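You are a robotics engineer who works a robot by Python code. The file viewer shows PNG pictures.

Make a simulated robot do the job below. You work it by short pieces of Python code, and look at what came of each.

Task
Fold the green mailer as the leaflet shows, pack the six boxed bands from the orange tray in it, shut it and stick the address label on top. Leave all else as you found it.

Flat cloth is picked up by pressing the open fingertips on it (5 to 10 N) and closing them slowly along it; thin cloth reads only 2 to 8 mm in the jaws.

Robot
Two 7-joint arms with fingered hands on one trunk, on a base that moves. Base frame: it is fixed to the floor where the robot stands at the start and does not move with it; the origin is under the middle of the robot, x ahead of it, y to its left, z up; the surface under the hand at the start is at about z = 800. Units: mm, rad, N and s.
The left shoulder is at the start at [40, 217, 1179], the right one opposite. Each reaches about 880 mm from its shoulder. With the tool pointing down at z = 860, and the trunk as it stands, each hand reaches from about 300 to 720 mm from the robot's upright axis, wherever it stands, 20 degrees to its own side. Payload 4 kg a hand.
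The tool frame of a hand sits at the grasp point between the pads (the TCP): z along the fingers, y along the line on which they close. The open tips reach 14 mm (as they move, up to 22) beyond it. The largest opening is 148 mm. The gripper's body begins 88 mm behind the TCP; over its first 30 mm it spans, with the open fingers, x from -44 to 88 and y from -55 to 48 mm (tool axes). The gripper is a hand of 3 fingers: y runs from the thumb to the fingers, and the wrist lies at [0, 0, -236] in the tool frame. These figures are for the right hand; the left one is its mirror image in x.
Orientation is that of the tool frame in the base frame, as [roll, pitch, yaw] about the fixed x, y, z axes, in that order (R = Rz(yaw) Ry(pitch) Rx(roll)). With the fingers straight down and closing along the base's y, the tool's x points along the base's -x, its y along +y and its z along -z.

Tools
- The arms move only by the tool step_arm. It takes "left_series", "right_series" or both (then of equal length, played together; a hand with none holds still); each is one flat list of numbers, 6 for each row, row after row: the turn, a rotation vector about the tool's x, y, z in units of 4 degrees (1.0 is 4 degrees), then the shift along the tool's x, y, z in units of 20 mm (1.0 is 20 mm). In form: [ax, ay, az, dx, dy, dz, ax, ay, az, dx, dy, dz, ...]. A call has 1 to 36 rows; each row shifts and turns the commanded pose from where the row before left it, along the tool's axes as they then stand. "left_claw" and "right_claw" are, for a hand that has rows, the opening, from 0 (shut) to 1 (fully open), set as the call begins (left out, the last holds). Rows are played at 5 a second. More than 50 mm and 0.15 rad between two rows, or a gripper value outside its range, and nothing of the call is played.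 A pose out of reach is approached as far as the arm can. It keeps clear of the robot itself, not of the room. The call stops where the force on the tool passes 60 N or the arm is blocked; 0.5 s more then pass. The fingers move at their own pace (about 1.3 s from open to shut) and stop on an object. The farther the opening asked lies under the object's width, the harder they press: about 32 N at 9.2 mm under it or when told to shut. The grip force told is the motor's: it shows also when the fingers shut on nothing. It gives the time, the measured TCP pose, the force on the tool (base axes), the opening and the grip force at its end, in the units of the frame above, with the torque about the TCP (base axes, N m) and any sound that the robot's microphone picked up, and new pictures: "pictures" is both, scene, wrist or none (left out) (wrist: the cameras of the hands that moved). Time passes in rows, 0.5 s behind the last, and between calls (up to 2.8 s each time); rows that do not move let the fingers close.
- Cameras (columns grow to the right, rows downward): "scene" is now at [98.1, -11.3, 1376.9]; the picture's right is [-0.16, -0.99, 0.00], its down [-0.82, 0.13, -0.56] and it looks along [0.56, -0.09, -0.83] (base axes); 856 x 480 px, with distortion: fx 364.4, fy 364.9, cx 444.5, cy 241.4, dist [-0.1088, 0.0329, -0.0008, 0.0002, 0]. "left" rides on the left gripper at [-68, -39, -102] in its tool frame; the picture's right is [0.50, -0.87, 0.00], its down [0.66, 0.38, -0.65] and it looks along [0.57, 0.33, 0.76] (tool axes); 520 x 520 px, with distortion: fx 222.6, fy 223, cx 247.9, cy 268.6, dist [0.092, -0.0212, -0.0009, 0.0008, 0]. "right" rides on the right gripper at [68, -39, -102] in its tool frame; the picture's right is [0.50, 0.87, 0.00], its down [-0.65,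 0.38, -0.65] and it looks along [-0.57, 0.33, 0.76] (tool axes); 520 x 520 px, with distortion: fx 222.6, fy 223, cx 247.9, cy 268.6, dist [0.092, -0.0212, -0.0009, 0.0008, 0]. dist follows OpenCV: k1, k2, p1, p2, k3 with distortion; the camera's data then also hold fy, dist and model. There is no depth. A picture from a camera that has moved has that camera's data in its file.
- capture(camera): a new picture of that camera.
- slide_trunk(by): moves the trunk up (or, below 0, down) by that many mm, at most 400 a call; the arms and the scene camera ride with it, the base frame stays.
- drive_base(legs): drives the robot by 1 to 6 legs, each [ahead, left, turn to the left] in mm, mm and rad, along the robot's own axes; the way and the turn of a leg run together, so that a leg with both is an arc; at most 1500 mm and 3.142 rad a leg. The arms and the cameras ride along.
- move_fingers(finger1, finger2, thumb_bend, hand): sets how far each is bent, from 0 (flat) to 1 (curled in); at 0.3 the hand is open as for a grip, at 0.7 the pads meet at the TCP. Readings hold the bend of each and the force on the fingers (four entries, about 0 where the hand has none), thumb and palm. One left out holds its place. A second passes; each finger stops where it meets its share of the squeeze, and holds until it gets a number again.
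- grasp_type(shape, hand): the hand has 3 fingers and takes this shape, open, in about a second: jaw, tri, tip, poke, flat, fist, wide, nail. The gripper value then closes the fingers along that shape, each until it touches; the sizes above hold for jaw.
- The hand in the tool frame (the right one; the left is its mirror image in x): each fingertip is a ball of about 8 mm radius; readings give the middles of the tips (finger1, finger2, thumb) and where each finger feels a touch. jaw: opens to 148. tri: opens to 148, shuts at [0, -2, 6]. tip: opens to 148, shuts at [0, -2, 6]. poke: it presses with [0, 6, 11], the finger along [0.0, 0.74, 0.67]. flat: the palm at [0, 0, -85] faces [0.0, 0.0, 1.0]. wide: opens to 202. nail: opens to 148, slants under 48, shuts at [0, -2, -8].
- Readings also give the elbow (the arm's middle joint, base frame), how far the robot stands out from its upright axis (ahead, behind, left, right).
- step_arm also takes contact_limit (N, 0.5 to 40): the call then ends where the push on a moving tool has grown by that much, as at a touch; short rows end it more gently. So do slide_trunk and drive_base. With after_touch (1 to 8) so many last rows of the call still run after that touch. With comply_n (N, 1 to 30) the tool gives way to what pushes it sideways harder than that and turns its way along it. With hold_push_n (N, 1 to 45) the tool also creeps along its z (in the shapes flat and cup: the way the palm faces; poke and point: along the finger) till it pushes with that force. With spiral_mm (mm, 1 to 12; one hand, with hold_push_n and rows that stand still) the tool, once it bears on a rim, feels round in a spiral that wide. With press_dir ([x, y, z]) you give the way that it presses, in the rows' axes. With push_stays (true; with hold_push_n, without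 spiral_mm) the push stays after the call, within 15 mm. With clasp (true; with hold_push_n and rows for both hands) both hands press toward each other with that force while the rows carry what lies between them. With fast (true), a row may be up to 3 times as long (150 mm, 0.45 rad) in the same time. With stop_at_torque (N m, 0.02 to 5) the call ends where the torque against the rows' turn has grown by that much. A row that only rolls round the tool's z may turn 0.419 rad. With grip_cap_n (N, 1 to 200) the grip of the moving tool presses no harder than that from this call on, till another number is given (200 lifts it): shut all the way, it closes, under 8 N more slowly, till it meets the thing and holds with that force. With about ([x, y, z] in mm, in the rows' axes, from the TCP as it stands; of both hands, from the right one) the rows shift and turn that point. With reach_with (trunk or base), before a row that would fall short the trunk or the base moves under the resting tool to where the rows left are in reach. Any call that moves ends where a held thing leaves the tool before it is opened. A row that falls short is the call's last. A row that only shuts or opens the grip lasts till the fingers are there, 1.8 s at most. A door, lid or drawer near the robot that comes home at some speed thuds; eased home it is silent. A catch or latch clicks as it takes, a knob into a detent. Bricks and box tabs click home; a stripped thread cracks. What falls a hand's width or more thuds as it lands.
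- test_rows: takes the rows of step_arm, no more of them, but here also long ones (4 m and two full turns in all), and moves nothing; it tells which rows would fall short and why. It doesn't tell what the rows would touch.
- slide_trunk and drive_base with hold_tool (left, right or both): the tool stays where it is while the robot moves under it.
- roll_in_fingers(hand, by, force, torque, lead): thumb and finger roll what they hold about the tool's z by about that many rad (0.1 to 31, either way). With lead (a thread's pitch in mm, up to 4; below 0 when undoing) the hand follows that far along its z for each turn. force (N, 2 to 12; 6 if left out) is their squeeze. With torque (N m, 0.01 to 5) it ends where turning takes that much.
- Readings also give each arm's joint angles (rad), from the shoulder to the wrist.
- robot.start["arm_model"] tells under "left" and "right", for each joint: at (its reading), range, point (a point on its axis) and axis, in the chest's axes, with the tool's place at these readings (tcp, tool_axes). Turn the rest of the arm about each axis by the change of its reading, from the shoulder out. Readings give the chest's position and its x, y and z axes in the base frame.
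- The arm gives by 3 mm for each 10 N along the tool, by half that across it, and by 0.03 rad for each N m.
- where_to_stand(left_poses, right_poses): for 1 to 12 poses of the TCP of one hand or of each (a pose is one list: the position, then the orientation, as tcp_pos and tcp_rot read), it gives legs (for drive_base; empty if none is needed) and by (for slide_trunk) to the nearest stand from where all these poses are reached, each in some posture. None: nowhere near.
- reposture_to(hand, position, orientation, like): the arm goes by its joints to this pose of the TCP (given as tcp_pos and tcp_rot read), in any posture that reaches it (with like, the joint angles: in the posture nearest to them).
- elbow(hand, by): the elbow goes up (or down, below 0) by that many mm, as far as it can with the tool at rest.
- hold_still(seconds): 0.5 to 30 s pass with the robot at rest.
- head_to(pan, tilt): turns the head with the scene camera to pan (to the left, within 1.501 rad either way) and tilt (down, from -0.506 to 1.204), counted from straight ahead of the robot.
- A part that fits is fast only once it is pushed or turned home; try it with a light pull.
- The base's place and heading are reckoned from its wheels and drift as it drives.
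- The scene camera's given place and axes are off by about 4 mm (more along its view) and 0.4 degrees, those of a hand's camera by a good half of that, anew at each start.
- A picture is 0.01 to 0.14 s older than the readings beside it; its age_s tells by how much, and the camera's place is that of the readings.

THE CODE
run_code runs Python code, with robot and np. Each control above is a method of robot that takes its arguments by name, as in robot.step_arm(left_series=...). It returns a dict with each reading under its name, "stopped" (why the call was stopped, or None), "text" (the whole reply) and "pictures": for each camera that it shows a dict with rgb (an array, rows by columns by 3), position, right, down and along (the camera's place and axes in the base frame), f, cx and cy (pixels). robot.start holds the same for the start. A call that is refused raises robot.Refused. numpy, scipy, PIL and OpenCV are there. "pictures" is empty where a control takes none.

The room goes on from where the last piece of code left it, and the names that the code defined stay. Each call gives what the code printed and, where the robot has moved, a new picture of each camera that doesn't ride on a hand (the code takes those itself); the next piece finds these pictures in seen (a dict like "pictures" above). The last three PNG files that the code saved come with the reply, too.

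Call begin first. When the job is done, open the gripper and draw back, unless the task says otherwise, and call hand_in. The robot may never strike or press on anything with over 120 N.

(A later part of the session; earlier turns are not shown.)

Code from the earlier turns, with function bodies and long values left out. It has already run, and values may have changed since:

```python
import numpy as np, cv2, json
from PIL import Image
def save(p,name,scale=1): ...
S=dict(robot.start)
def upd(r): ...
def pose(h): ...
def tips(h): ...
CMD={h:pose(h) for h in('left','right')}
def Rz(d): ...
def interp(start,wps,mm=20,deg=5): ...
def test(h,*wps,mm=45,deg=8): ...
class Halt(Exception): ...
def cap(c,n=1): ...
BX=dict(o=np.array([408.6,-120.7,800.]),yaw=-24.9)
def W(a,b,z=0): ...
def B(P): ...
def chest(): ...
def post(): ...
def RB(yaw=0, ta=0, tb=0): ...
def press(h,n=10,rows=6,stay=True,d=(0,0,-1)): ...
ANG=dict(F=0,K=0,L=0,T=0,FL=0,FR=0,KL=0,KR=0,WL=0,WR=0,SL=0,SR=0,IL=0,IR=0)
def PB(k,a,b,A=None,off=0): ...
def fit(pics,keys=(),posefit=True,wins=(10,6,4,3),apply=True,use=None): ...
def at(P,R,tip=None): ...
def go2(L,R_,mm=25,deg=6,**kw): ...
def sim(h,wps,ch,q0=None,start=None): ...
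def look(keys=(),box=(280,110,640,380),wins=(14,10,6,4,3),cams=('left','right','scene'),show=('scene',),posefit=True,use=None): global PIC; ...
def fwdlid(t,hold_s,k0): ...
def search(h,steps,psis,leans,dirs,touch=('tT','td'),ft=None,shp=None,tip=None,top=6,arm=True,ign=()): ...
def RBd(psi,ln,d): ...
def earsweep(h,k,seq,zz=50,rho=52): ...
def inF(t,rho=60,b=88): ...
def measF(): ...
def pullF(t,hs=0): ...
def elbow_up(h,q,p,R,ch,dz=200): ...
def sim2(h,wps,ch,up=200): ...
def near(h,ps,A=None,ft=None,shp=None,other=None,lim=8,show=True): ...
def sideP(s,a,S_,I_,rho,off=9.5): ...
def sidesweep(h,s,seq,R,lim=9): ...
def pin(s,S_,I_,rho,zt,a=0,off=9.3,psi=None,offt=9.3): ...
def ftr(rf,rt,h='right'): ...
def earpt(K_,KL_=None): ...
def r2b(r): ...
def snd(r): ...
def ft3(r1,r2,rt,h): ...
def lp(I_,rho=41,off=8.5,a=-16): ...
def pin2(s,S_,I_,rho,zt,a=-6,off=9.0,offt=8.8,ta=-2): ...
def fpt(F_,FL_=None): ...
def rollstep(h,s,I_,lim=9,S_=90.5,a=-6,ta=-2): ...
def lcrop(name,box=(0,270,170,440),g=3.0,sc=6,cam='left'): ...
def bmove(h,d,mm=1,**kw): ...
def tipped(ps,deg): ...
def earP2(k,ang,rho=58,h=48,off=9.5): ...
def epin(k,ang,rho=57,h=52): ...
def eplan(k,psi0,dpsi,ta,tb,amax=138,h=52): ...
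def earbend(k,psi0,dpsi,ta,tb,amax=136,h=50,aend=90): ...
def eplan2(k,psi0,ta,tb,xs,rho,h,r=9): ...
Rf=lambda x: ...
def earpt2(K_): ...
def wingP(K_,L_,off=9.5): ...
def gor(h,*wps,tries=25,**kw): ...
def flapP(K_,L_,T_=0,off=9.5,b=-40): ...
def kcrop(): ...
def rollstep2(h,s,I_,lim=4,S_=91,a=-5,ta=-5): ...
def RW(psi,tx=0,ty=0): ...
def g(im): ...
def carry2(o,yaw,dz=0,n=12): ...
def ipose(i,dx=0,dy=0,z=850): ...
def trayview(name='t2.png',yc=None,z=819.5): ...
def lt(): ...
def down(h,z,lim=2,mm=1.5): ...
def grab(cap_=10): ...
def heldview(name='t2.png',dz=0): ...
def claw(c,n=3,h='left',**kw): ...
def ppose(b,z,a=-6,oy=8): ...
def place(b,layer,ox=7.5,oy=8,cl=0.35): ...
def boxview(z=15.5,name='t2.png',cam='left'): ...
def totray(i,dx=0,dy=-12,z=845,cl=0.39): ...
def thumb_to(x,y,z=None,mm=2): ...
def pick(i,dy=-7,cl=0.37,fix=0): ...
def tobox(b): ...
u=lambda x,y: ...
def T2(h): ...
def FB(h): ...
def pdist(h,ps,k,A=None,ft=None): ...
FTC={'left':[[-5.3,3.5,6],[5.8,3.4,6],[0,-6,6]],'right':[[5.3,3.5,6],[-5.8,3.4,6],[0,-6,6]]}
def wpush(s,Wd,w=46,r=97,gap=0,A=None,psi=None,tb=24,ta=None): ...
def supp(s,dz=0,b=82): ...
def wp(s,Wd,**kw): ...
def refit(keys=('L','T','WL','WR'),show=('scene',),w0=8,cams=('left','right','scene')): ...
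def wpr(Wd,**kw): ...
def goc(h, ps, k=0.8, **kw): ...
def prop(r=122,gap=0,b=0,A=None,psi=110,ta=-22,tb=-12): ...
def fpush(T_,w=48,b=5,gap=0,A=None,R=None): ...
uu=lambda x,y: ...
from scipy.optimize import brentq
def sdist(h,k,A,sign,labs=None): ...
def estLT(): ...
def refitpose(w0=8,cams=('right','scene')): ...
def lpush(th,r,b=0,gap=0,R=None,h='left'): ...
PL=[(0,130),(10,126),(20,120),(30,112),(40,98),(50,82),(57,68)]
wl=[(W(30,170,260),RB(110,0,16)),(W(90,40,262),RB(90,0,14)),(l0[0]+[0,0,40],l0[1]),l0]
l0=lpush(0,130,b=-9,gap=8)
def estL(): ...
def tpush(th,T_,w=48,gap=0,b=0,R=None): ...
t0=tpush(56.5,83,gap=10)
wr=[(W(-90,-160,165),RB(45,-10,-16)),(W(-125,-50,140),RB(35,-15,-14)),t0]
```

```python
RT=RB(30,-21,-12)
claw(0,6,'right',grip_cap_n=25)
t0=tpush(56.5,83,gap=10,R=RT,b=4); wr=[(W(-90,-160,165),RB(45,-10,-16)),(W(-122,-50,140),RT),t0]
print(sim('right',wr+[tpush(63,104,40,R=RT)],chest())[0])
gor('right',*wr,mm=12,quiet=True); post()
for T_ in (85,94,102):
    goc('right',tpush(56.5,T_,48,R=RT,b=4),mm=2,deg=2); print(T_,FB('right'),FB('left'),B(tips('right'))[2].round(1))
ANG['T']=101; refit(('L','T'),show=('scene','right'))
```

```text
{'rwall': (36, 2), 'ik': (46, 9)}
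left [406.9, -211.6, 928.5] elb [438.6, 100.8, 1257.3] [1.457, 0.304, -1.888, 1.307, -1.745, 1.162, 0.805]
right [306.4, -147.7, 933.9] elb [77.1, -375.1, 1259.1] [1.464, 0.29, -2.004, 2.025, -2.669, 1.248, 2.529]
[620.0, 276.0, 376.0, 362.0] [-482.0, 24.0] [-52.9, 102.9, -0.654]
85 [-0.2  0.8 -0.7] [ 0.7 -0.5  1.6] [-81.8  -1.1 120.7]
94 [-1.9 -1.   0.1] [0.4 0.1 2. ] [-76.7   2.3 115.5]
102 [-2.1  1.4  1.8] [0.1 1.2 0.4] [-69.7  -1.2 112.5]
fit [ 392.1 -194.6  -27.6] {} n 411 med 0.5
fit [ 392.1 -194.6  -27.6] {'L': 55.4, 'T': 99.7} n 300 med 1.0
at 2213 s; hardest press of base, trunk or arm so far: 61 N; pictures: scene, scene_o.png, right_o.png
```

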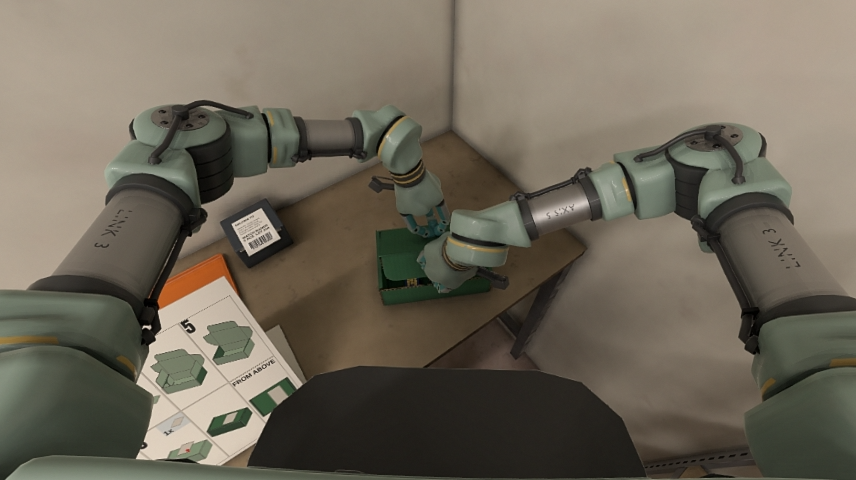

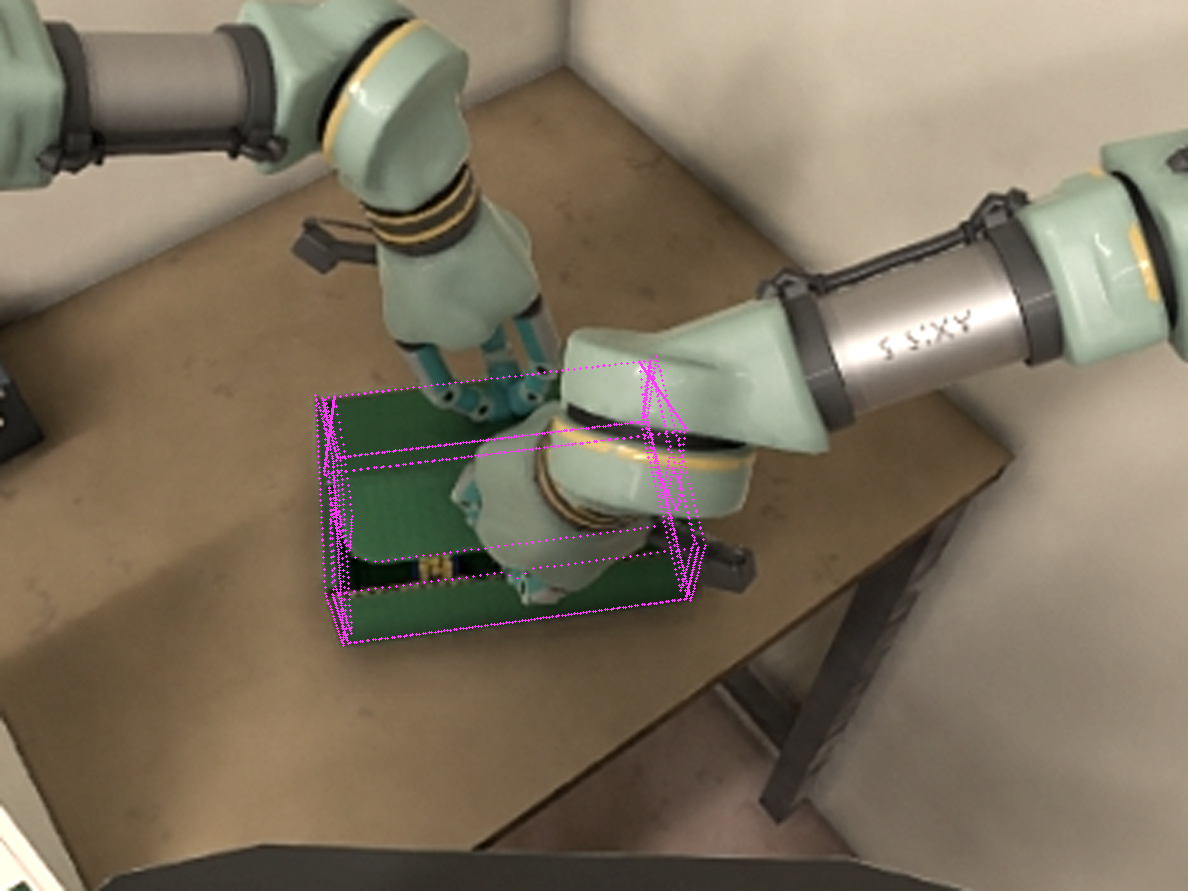

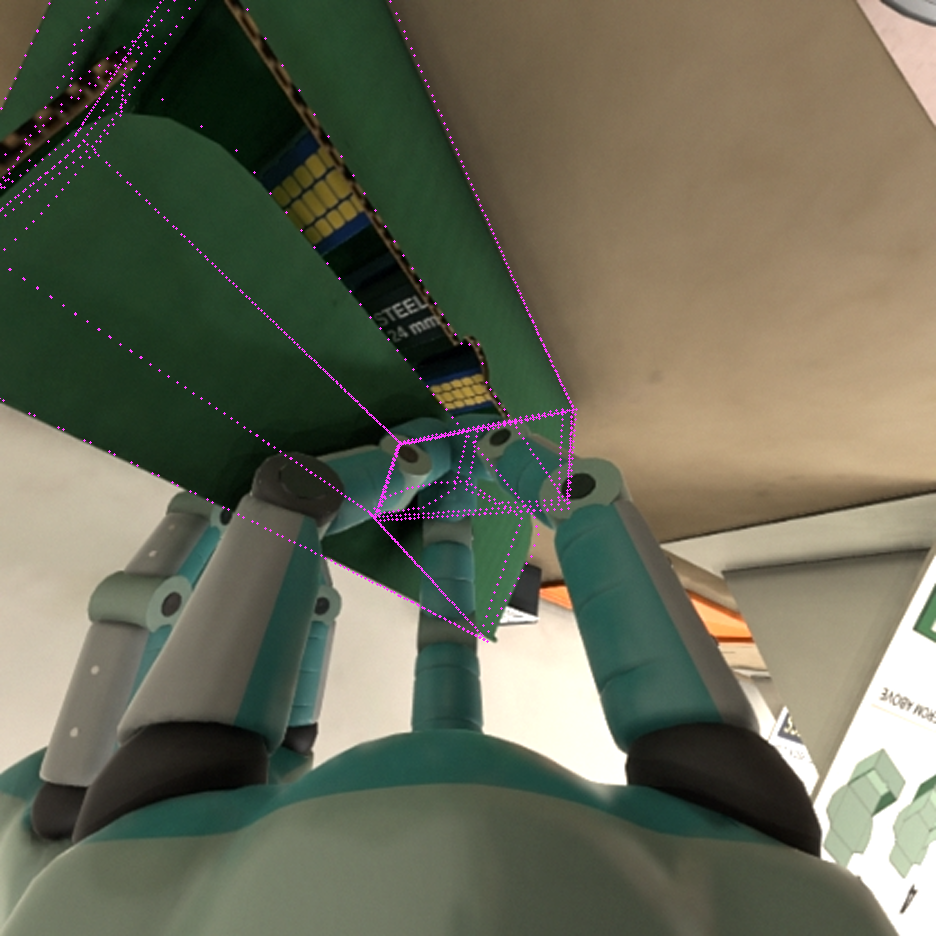

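```python
def goc2(pl,pr,k=0.8,**kw):
    el=np.clip(pose('left')[0]-CMD['left'][0],-5,5); er=np.clip(pose('right')[0]-CMD['right'][0],-5,5)
    try: return go2([(pl[0]-k*el,pl[1])],[(pr[0]-k*er,pr[1])],quiet=True,**kw)
    except Halt as e:
        if 'held thing left' not in str(e): raise
        print('flicker')
for th,T_,w in((60,104,46),(63,104,42),(66,104,37),(69,103,31)):
    r=goc2(lpush(th,74,b=-9),tpush(th,T_,w,R=RT,b=4),mm=1.5,deg=2); print(th,FB('right'),FB('left'),B(tips('right'))[2].round(1))
    if np.linalg.norm(FB('left'))>9: break
ANG.update(L=th,T=102); refit(('L','T'),show=('scene','right'))
```

```text
60 [-2.6 -0.2  0.9] [0.9 0.7 1.3] [-7.210e+01 -1.000e-01  1.039e+02]
63 [-2.5 -0.4  0.2] [2.1 1.8 2.5] [-71.7  -0.3  98.3]
66 [-2.5 -1.3 -0.6] [ 3.9 -0.1  4.7] [-72.9  -2.   96. ]
69 [-3.1 -1.8 -0.4] [6.1 1.1 6. ] [-73.6  -0.4  94.3]
fit [ 392.5 -194.9  -27.6] {} n 380 med 0.51
fit [ 392.5 -194.9  -27.6] {'L': 66.6, 'T': 98.9} n 294 med 1.11
at 2218 s; hardest press of base, trunk or arm so far: 61 N; pictures: scene, scene_o.png, right_o.png
```

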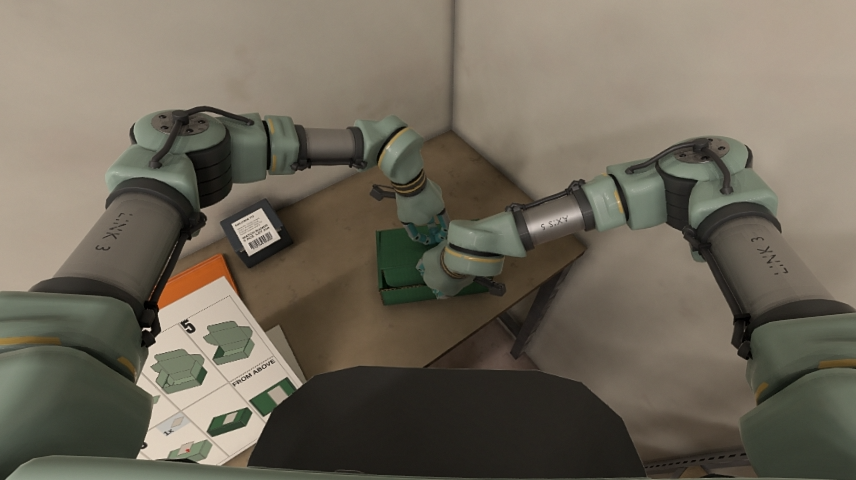

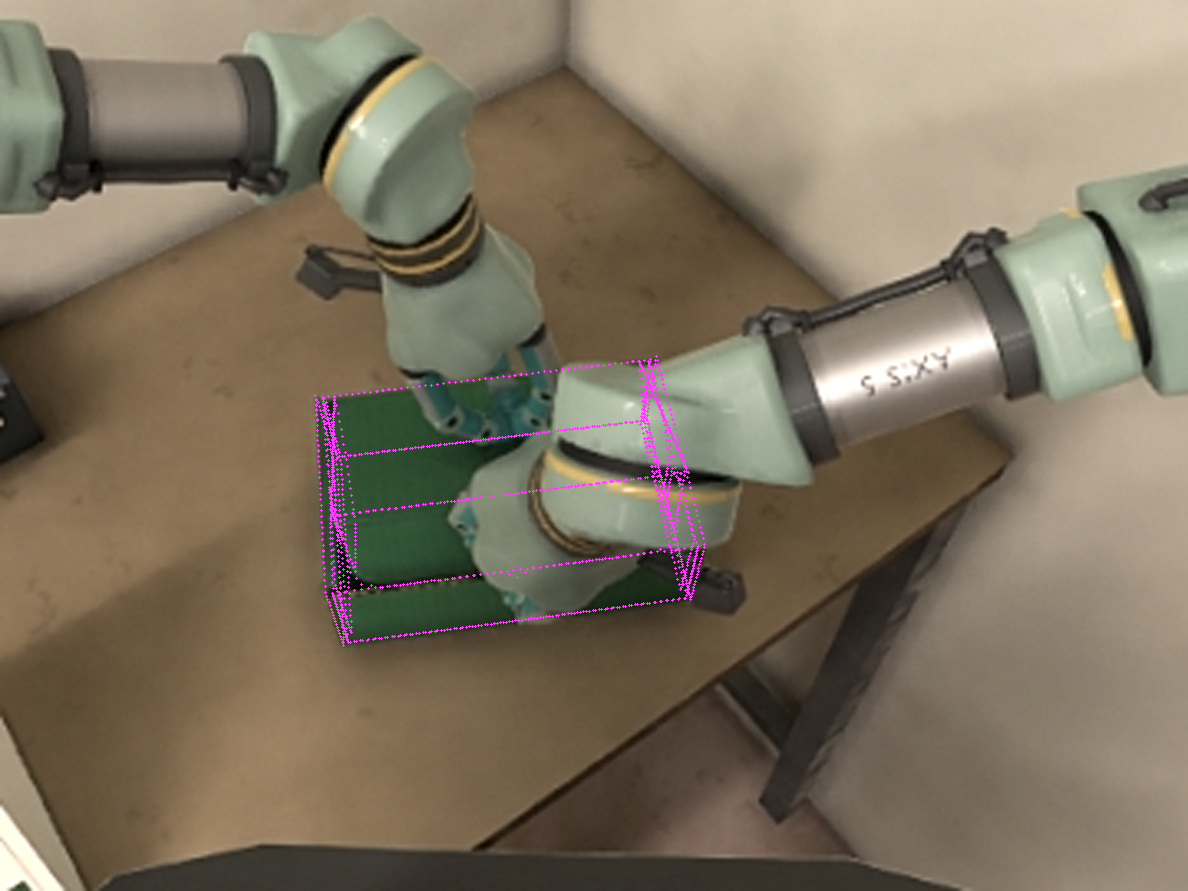

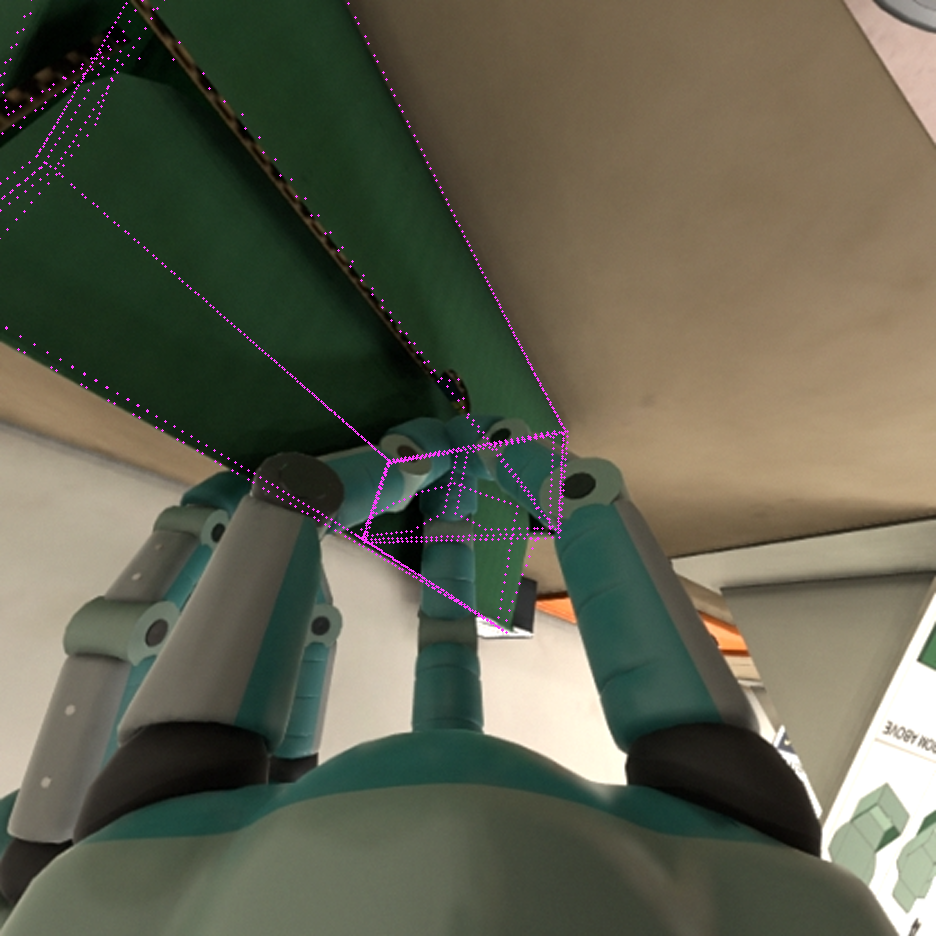

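```python
Rb=Rz(BX['yaw'])
go2([(CMD['left'][0]+Rb@[1,0,-4],None)],[(CMD['right'][0]+Rb@[-0.5,0,-6],None)],mm=1.5,quiet=True); print(FB('right'),FB('left'),B(tips('right'))[2].round(1)); estL()
a=lcrop(None,box=(0,0,300,300),g=2.2,sc=2,cam='right')
bmove('right',(-8,0,0),mm=1.5); print(FB('right'),FB('left')); bmove('right',(-22,0,5),mm=4); estL()
b=lcrop(None,box=(0,0,300,300),g=2.2,sc=2,cam='right'); Image.fromarray(np.hstack([a,b])).save('r.png')
refit(('L','T'),show=('scene','right'))
```

```text
[-4.5  0.  -0.5] [0.6 2.6 5.5] [-77.2  -0.2  88.6]
L 71.2
[ 0.  -0.1 -0.7] [0.8 0.1 1.6]
L 72.3
fit [ 392.1 -194.8  -27.4] {} n 354 med 0.48
fit [ 392.1 -194.7  -27.4] {'L': 69.6, 'T': 97.5} n 331 med 1.16
at 2222 s; hardest press of base, trunk or arm so far: 61 N; pictures: scene, r.png, scene_o.png, right_o.png
```

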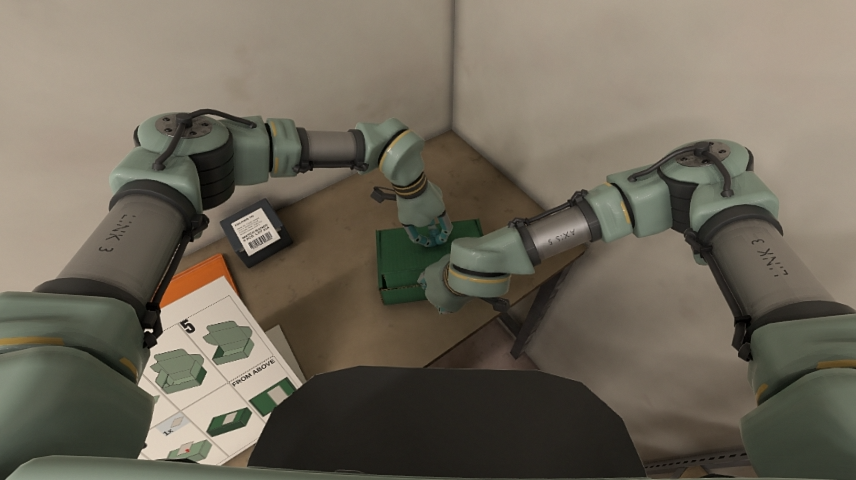

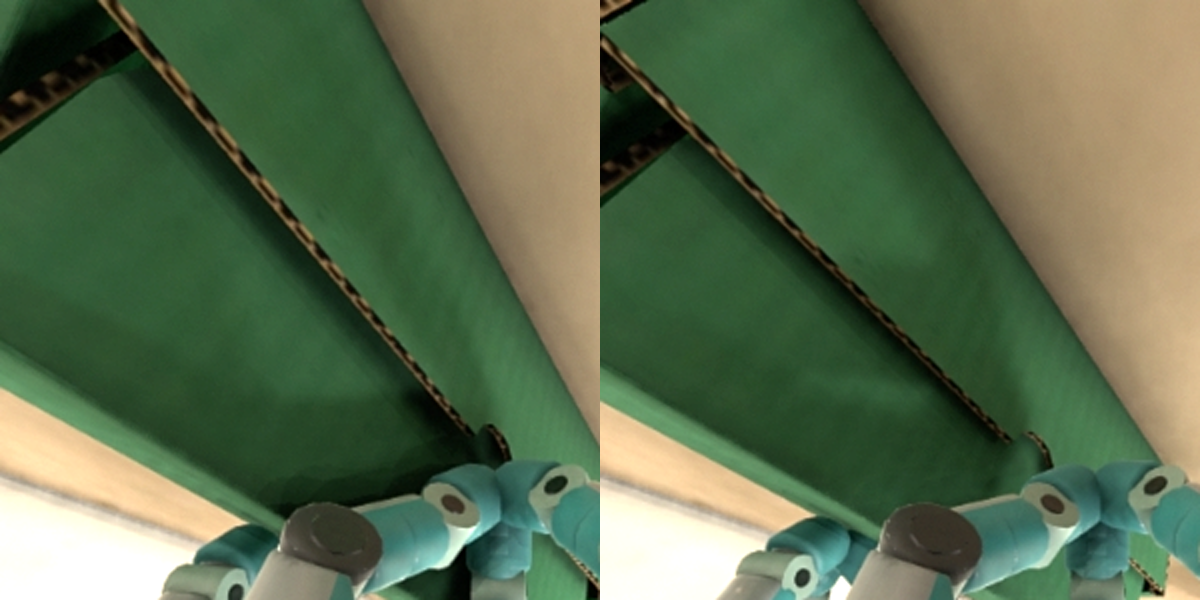

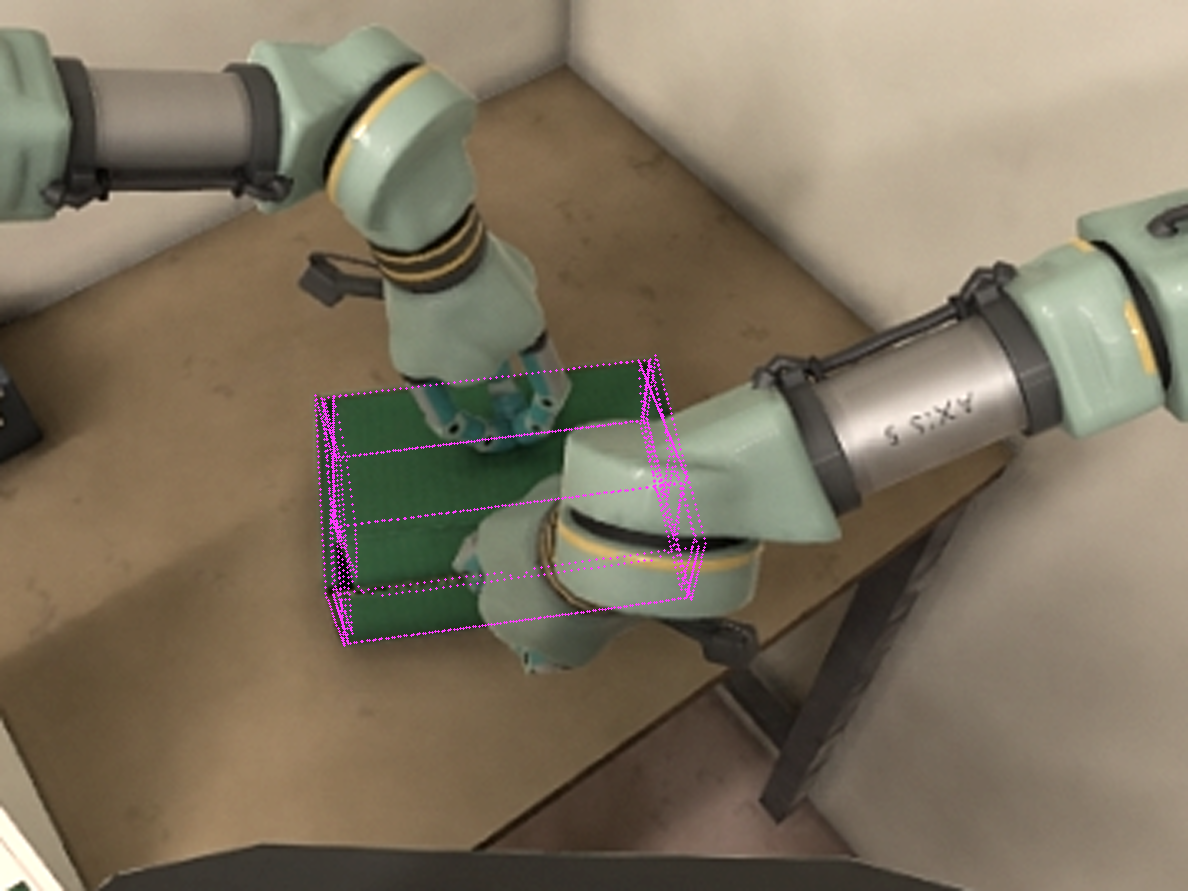

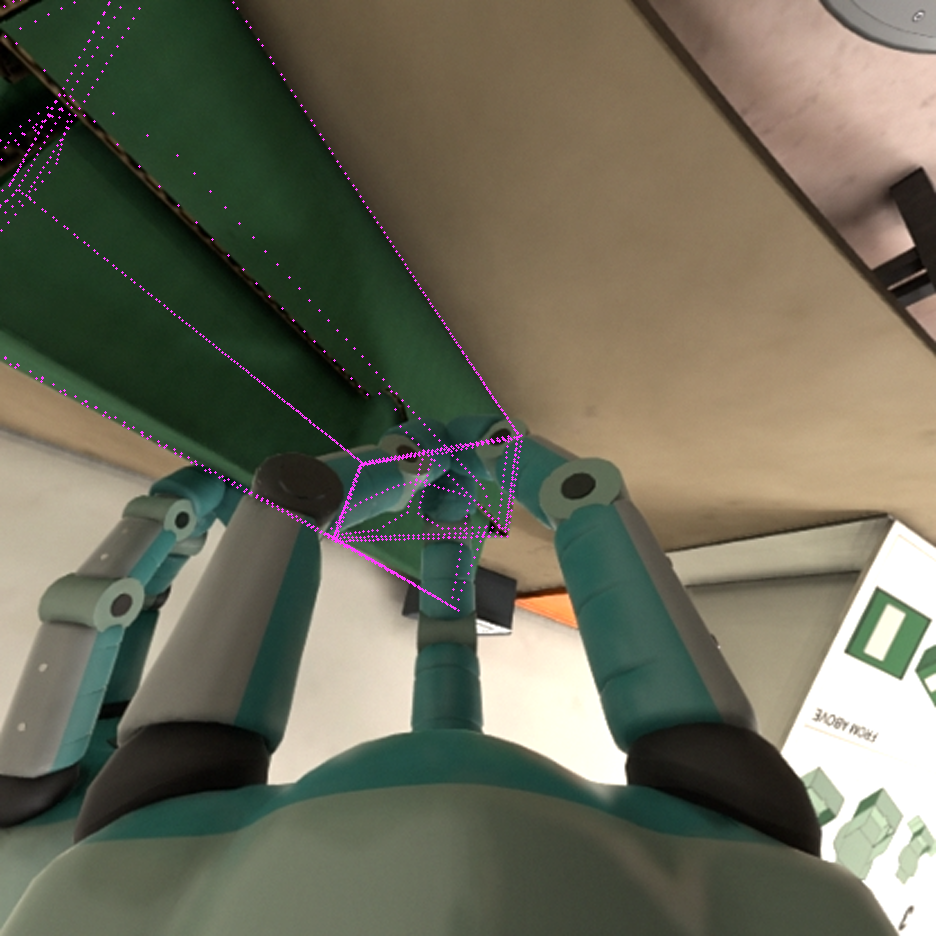

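```python
ANG.update(L=71,T=98); fit(list(PIC.values()),keys=['F'],wins=(8,5,3),posefit=False,use=['F'])
for th,r_ in [(74,82),(78,90),(82,98),(85,104),(88,108)]:
    r=goc('left',lpush(th,r_,b=-9,R=RB(90,2,12)),mm=1.5,deg=2); ANG['L']=th; print(th,FB('left'),B(tips('left'))[0].round(1),snd(r))
    if np.linalg.norm(FB('left'))>12: break
estL(); ANG['T']=88; refit(('L',),show=('scene','right'))
```

```text
fit [ 392.1 -194.7  -27.4] {'F': 88.5} n 126 med 0.5
74 [ 0.7 -0.7  1.2] [ -4.8  -2.8 103.5] []
78 [1.  0.9 0.9] [-16.   -4.8  99.9] []
82 [ 1.4 -0.6  0.7] [-23.2  -3.7  95.8] []
85 [ 0.5 -0.5  1.8] [-31.3  -3.2  90.9] []
88 [0.6 0.4 1.6] [-37.6  -4.2  86.5] []
L 87.1
fit [ 391.9 -194.4  -27.2] {} n 388 med 0.49
fit [ 391.3 -194.4  -27.2] {'L': 85.8} n 347 med 0.51
at 2231 s; hardest press of base, trunk or arm so far: 61 N; pictures: scene, scene_o.png, right_o.png
```

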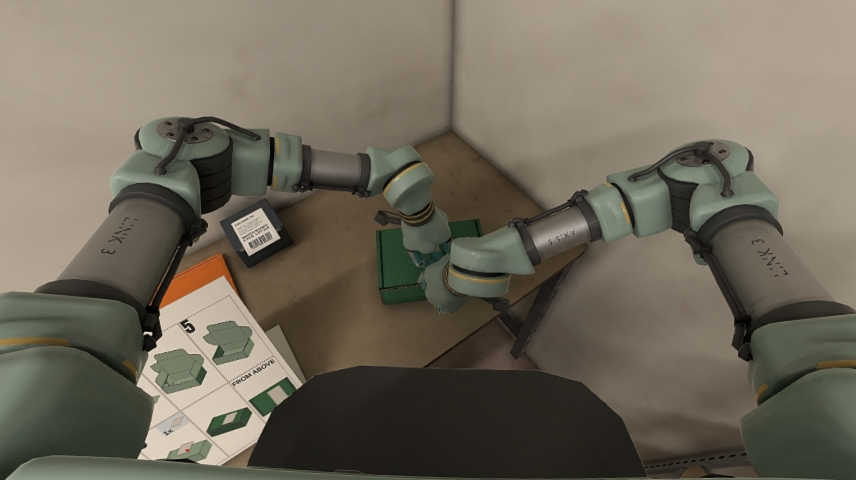

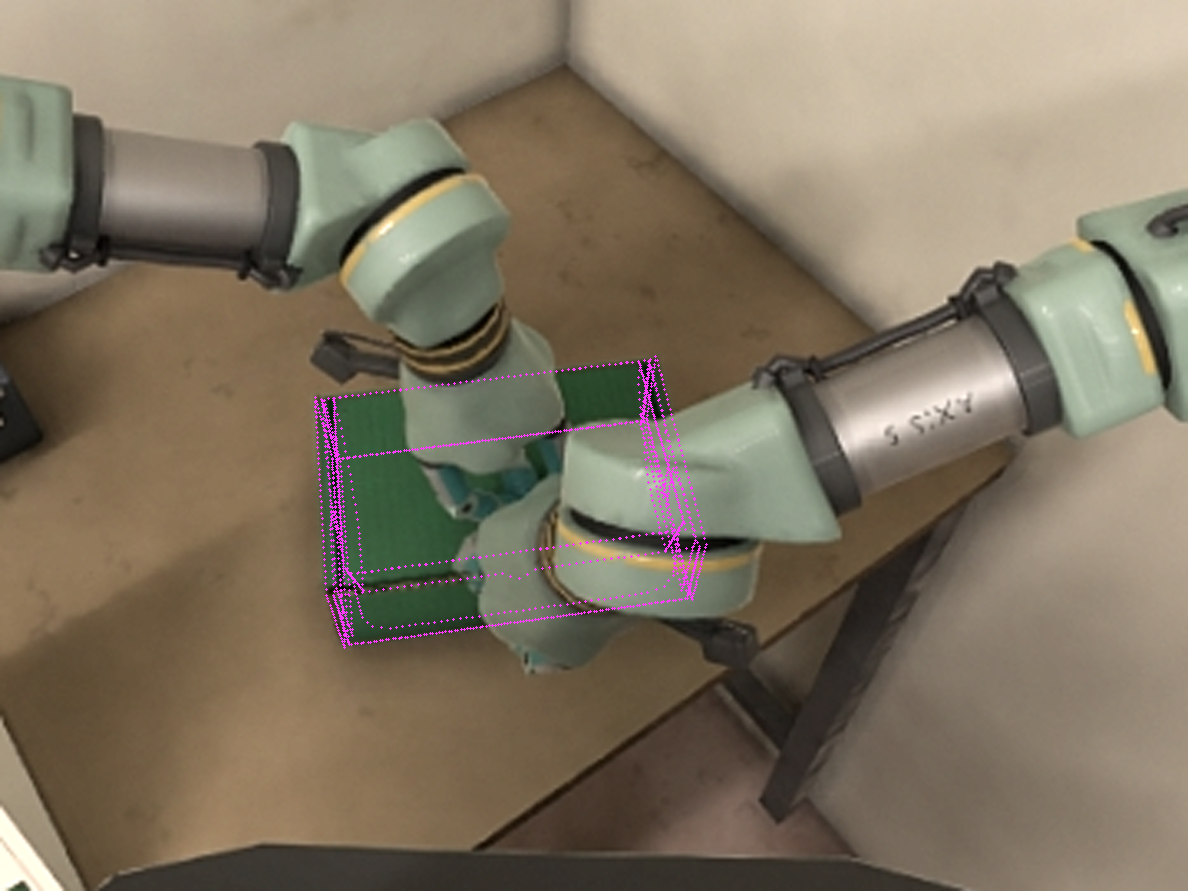

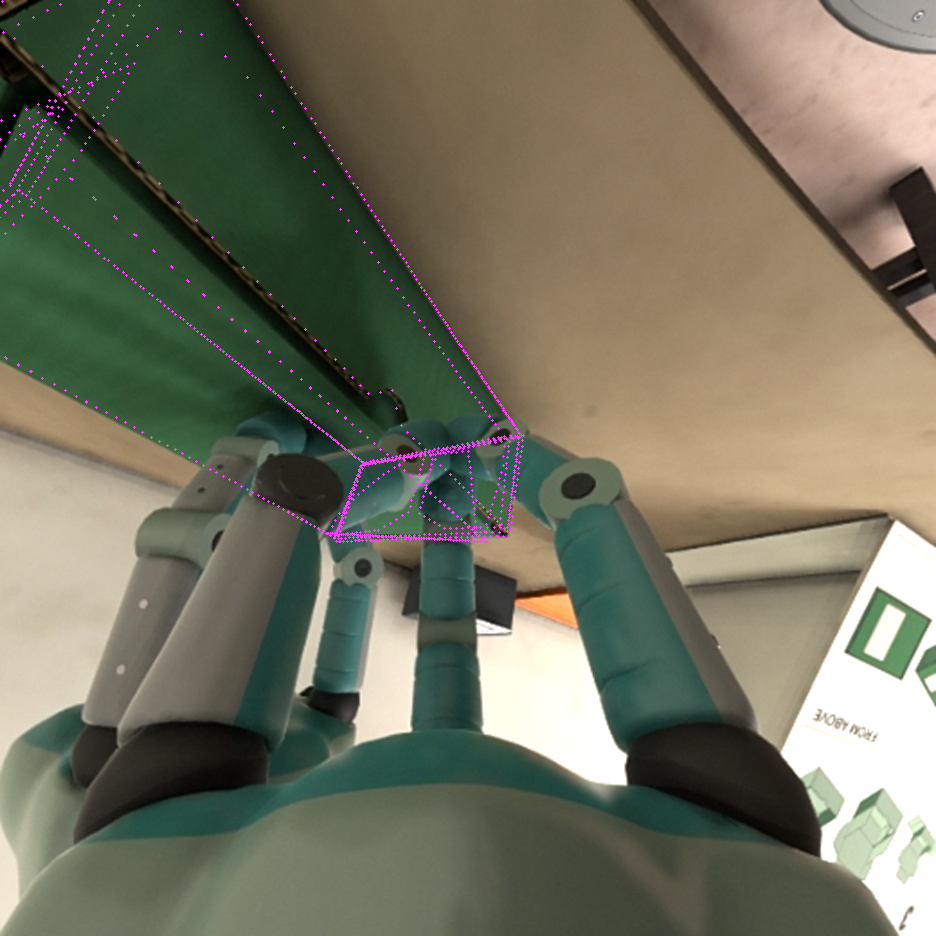

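```python
for i in range(5):
    r=bmove('left',(0,0,-2.5),mm=0.8,contact_limit=3); print(FB('left'),B(tips('left'))[:,2].round(1),snd(r)); estL()
    if r['stopped'] or FB('left')[2]>5: break
r=upd(robot.hold_still(seconds=2)); print(S['left_mean force'],snd(r))
lcrop('r.png',box=(0,0,330,330),g=1.8,sc=3,cam='right');
```

```text
[-0.5  0.1  2.1] [83.5 86.1 85.7] []
L 88.7
[-0.7 -0.2  0.3] [79.4 82.  81.6] []
L 90.8
  >> stopped in row 4 (left hand): the force on the tool changed by as much as was asked; the commanded pose now lies on the row's line, as far along as the tool got
[0.3 0.4 2.1] [78.8 81.4 81. ] []
L 91.1
[0.2, -0.42, 1.37] []
at 2237 s; hardest press of base, trunk or arm so far: 61 N; pictures: scene, r.png
```

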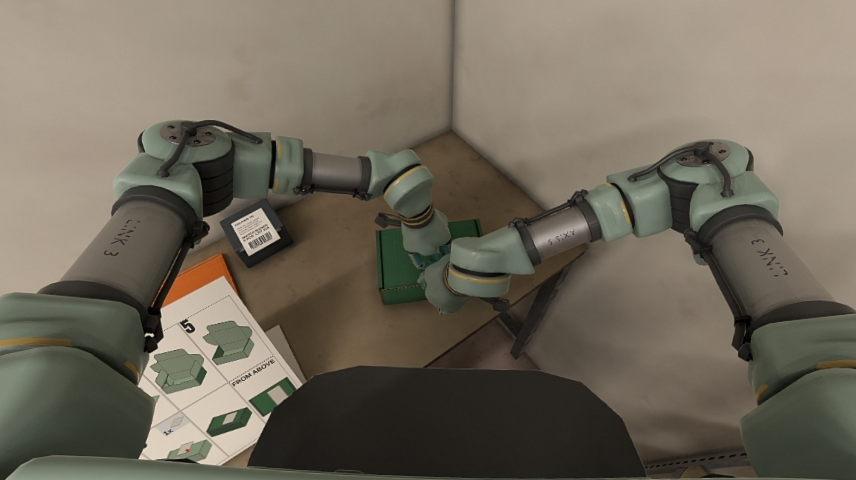

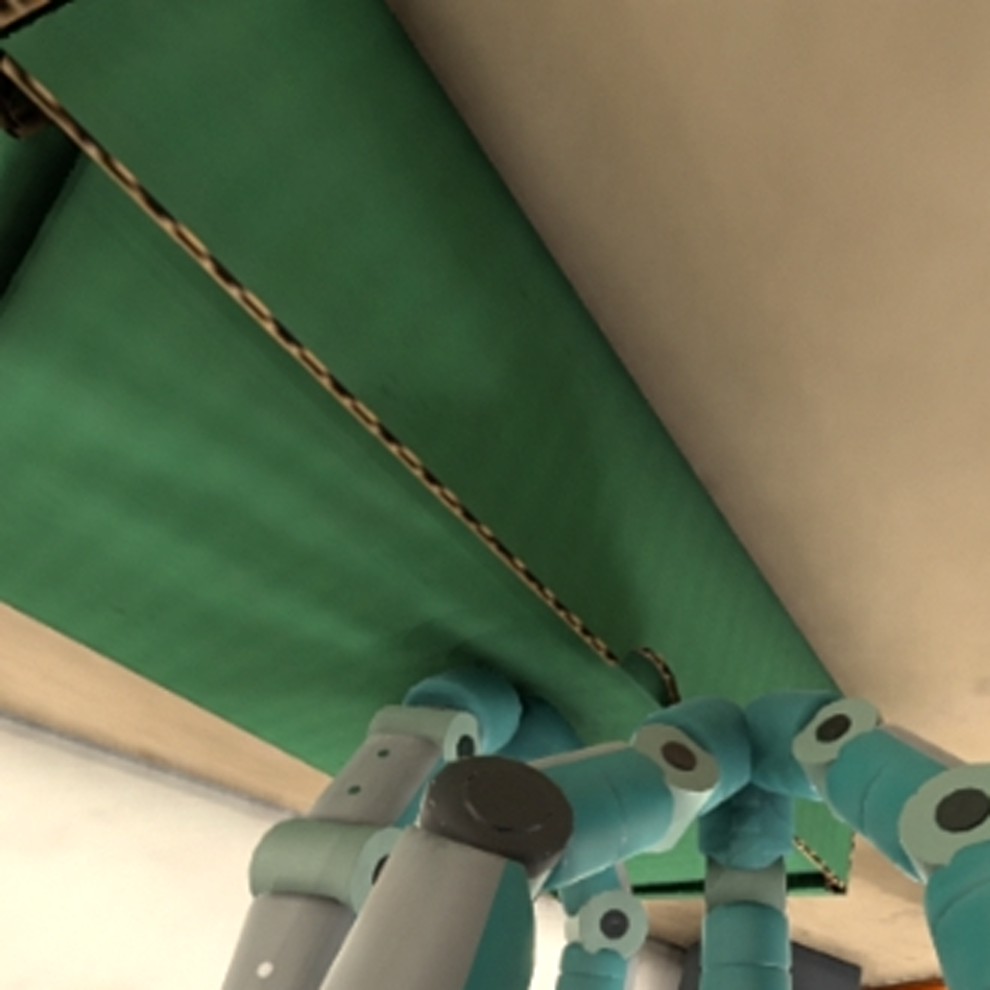

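```python
r=press('left',5,rows=20,stay=False); print(B(tips('left'))[:,2].round(1),snd(r)); estL()
a=lcrop(None,box=(0,0,330,330),g=1.8,sc=2,cam='right')
for i in range(4):
    r=bmove('left',(0,0,2.5),mm=0.8); print(FB('left'),B(tips('left'))[:,2].round(1),snd(r))
bmove('left',(0,0,35),mm=4); r=upd(robot.hold_still(seconds=3))
b=lcrop(None,box=(0,0,330,330),g=1.8,sc=2,cam='right'); Image.fromarray(np.hstack([a,b])).save('r.png')
```

```text
l t=2240.9 p=[ 356.1 -186.2  886. ] err=[-0.1  0.2 -0.2] 0.0deg F=[0.1, 1.3, 6.3] ff=[0.0, 0.1, 0.1, 0.0, 0.0, 0.1] w=0.0 elb=[436.5, 103.4, 1239.6]
[78.6 81.2 80.8] []
L 91.2
[-0.6 -0.2  0.8] [78.8 81.4 81. ] []
[-0.1  0.3 -0.4] [80.7 83.3 82.9] []
[ 0.2  0.  -0.1] [83.1 85.7 85.3] []
[ 0.6 -0.1  0.3] [85.9 88.5 88.1] []
at 2250 s; hardest press of base, trunk or arm so far: 61 N; pictures: scene, r.png
```

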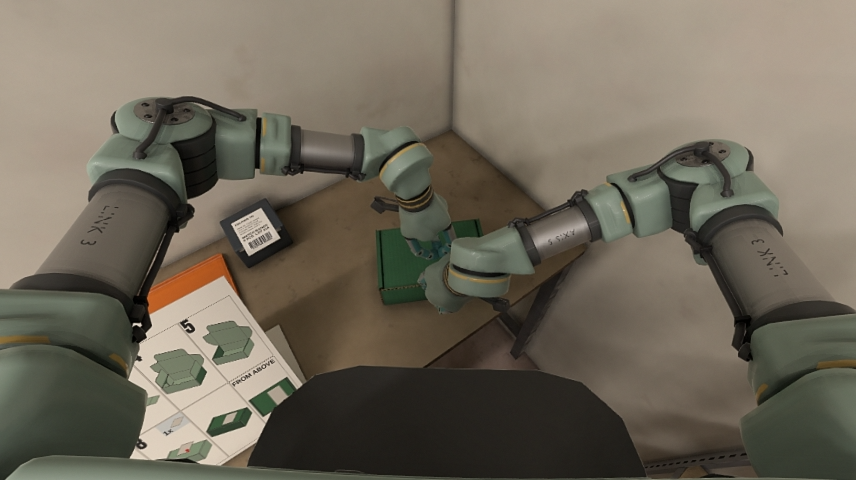

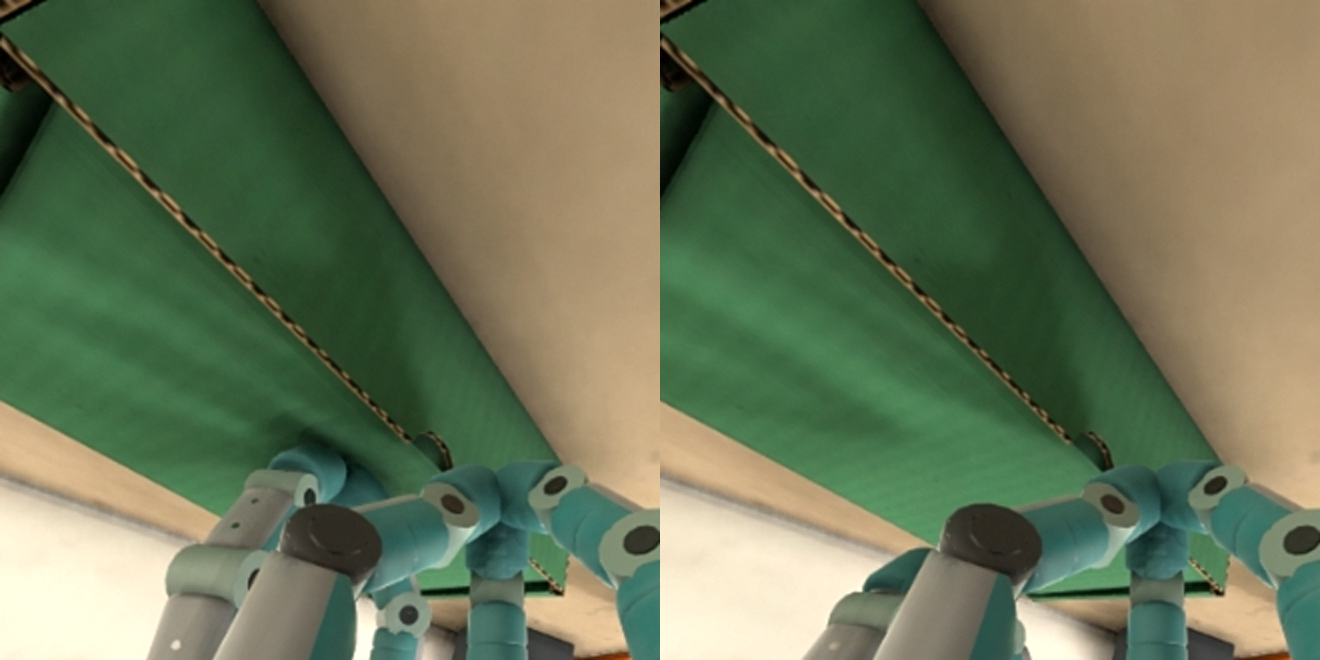

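```python
ANG.update(L=90,T=88)
gor('right',(W(-115,-60,135),RB(35,-14,-14)),(W(-60,-165,170),RB(45,-6,-14)),mm=12,quiet=True,claw=0.8)
gor('left',(W(-20,60,150),RB(100,0,12)),(np.array([560,20,960.]),RW(20,-12,0)),mm=18,claw=0.9,quiet=True); post()
D=[cap('left',3)]
gor('left',(np.array([600,70,950.]),RW(-50,-12,0)),mm=18,quiet=True); D.append(cap('left',3))
gor('left',(np.array([600,130,950.]),RW(60,-12,0)),(np.array([610,110,945.]),RW(150,-12,0)),mm=18,quiet=True); D.append(cap('left',3)); post()
for i,p in enumerate(D): save(p,f'd{i}.png',1.8)
```

```text
left [563.2, 19.9, 958.5] elb [474.1, 257.3, 1338.5] [1.724, 0.747, -2.217, 1.691, -2.094, 1.216, 0.117]
right [263.1, -311.1, 969.9] elb [-26.4, -436.6, 1322.2] [1.651, 0.623, -2.066, 1.765, -1.785, 1.002, 1.421]
[618.0, 276.0, 528.0, 485.0] [-476.0, 30.0] [-52.9, 102.9, -0.654]
left [613.2, 109.4, 943.9] elb [451.9, 358.5, 1250.4] [1.316, 1.03, -1.614, 1.632, -2.37, 1.503, 1.948]
right [263.2, -311.0, 969.8] elb [-23.3, -435.4, 1320.9] [1.667, 0.621, -2.079, 1.766, -1.772, 0.995, 1.419]
[606.0, 276.0, 583.0, 484.0] [-474.0, 32.0] [-52.9, 102.9, -0.654]
at 2270 s; hardest press of base, trunk or arm so far: 61 N; pictures: scene, d0.png, d1.png, d2.png
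```

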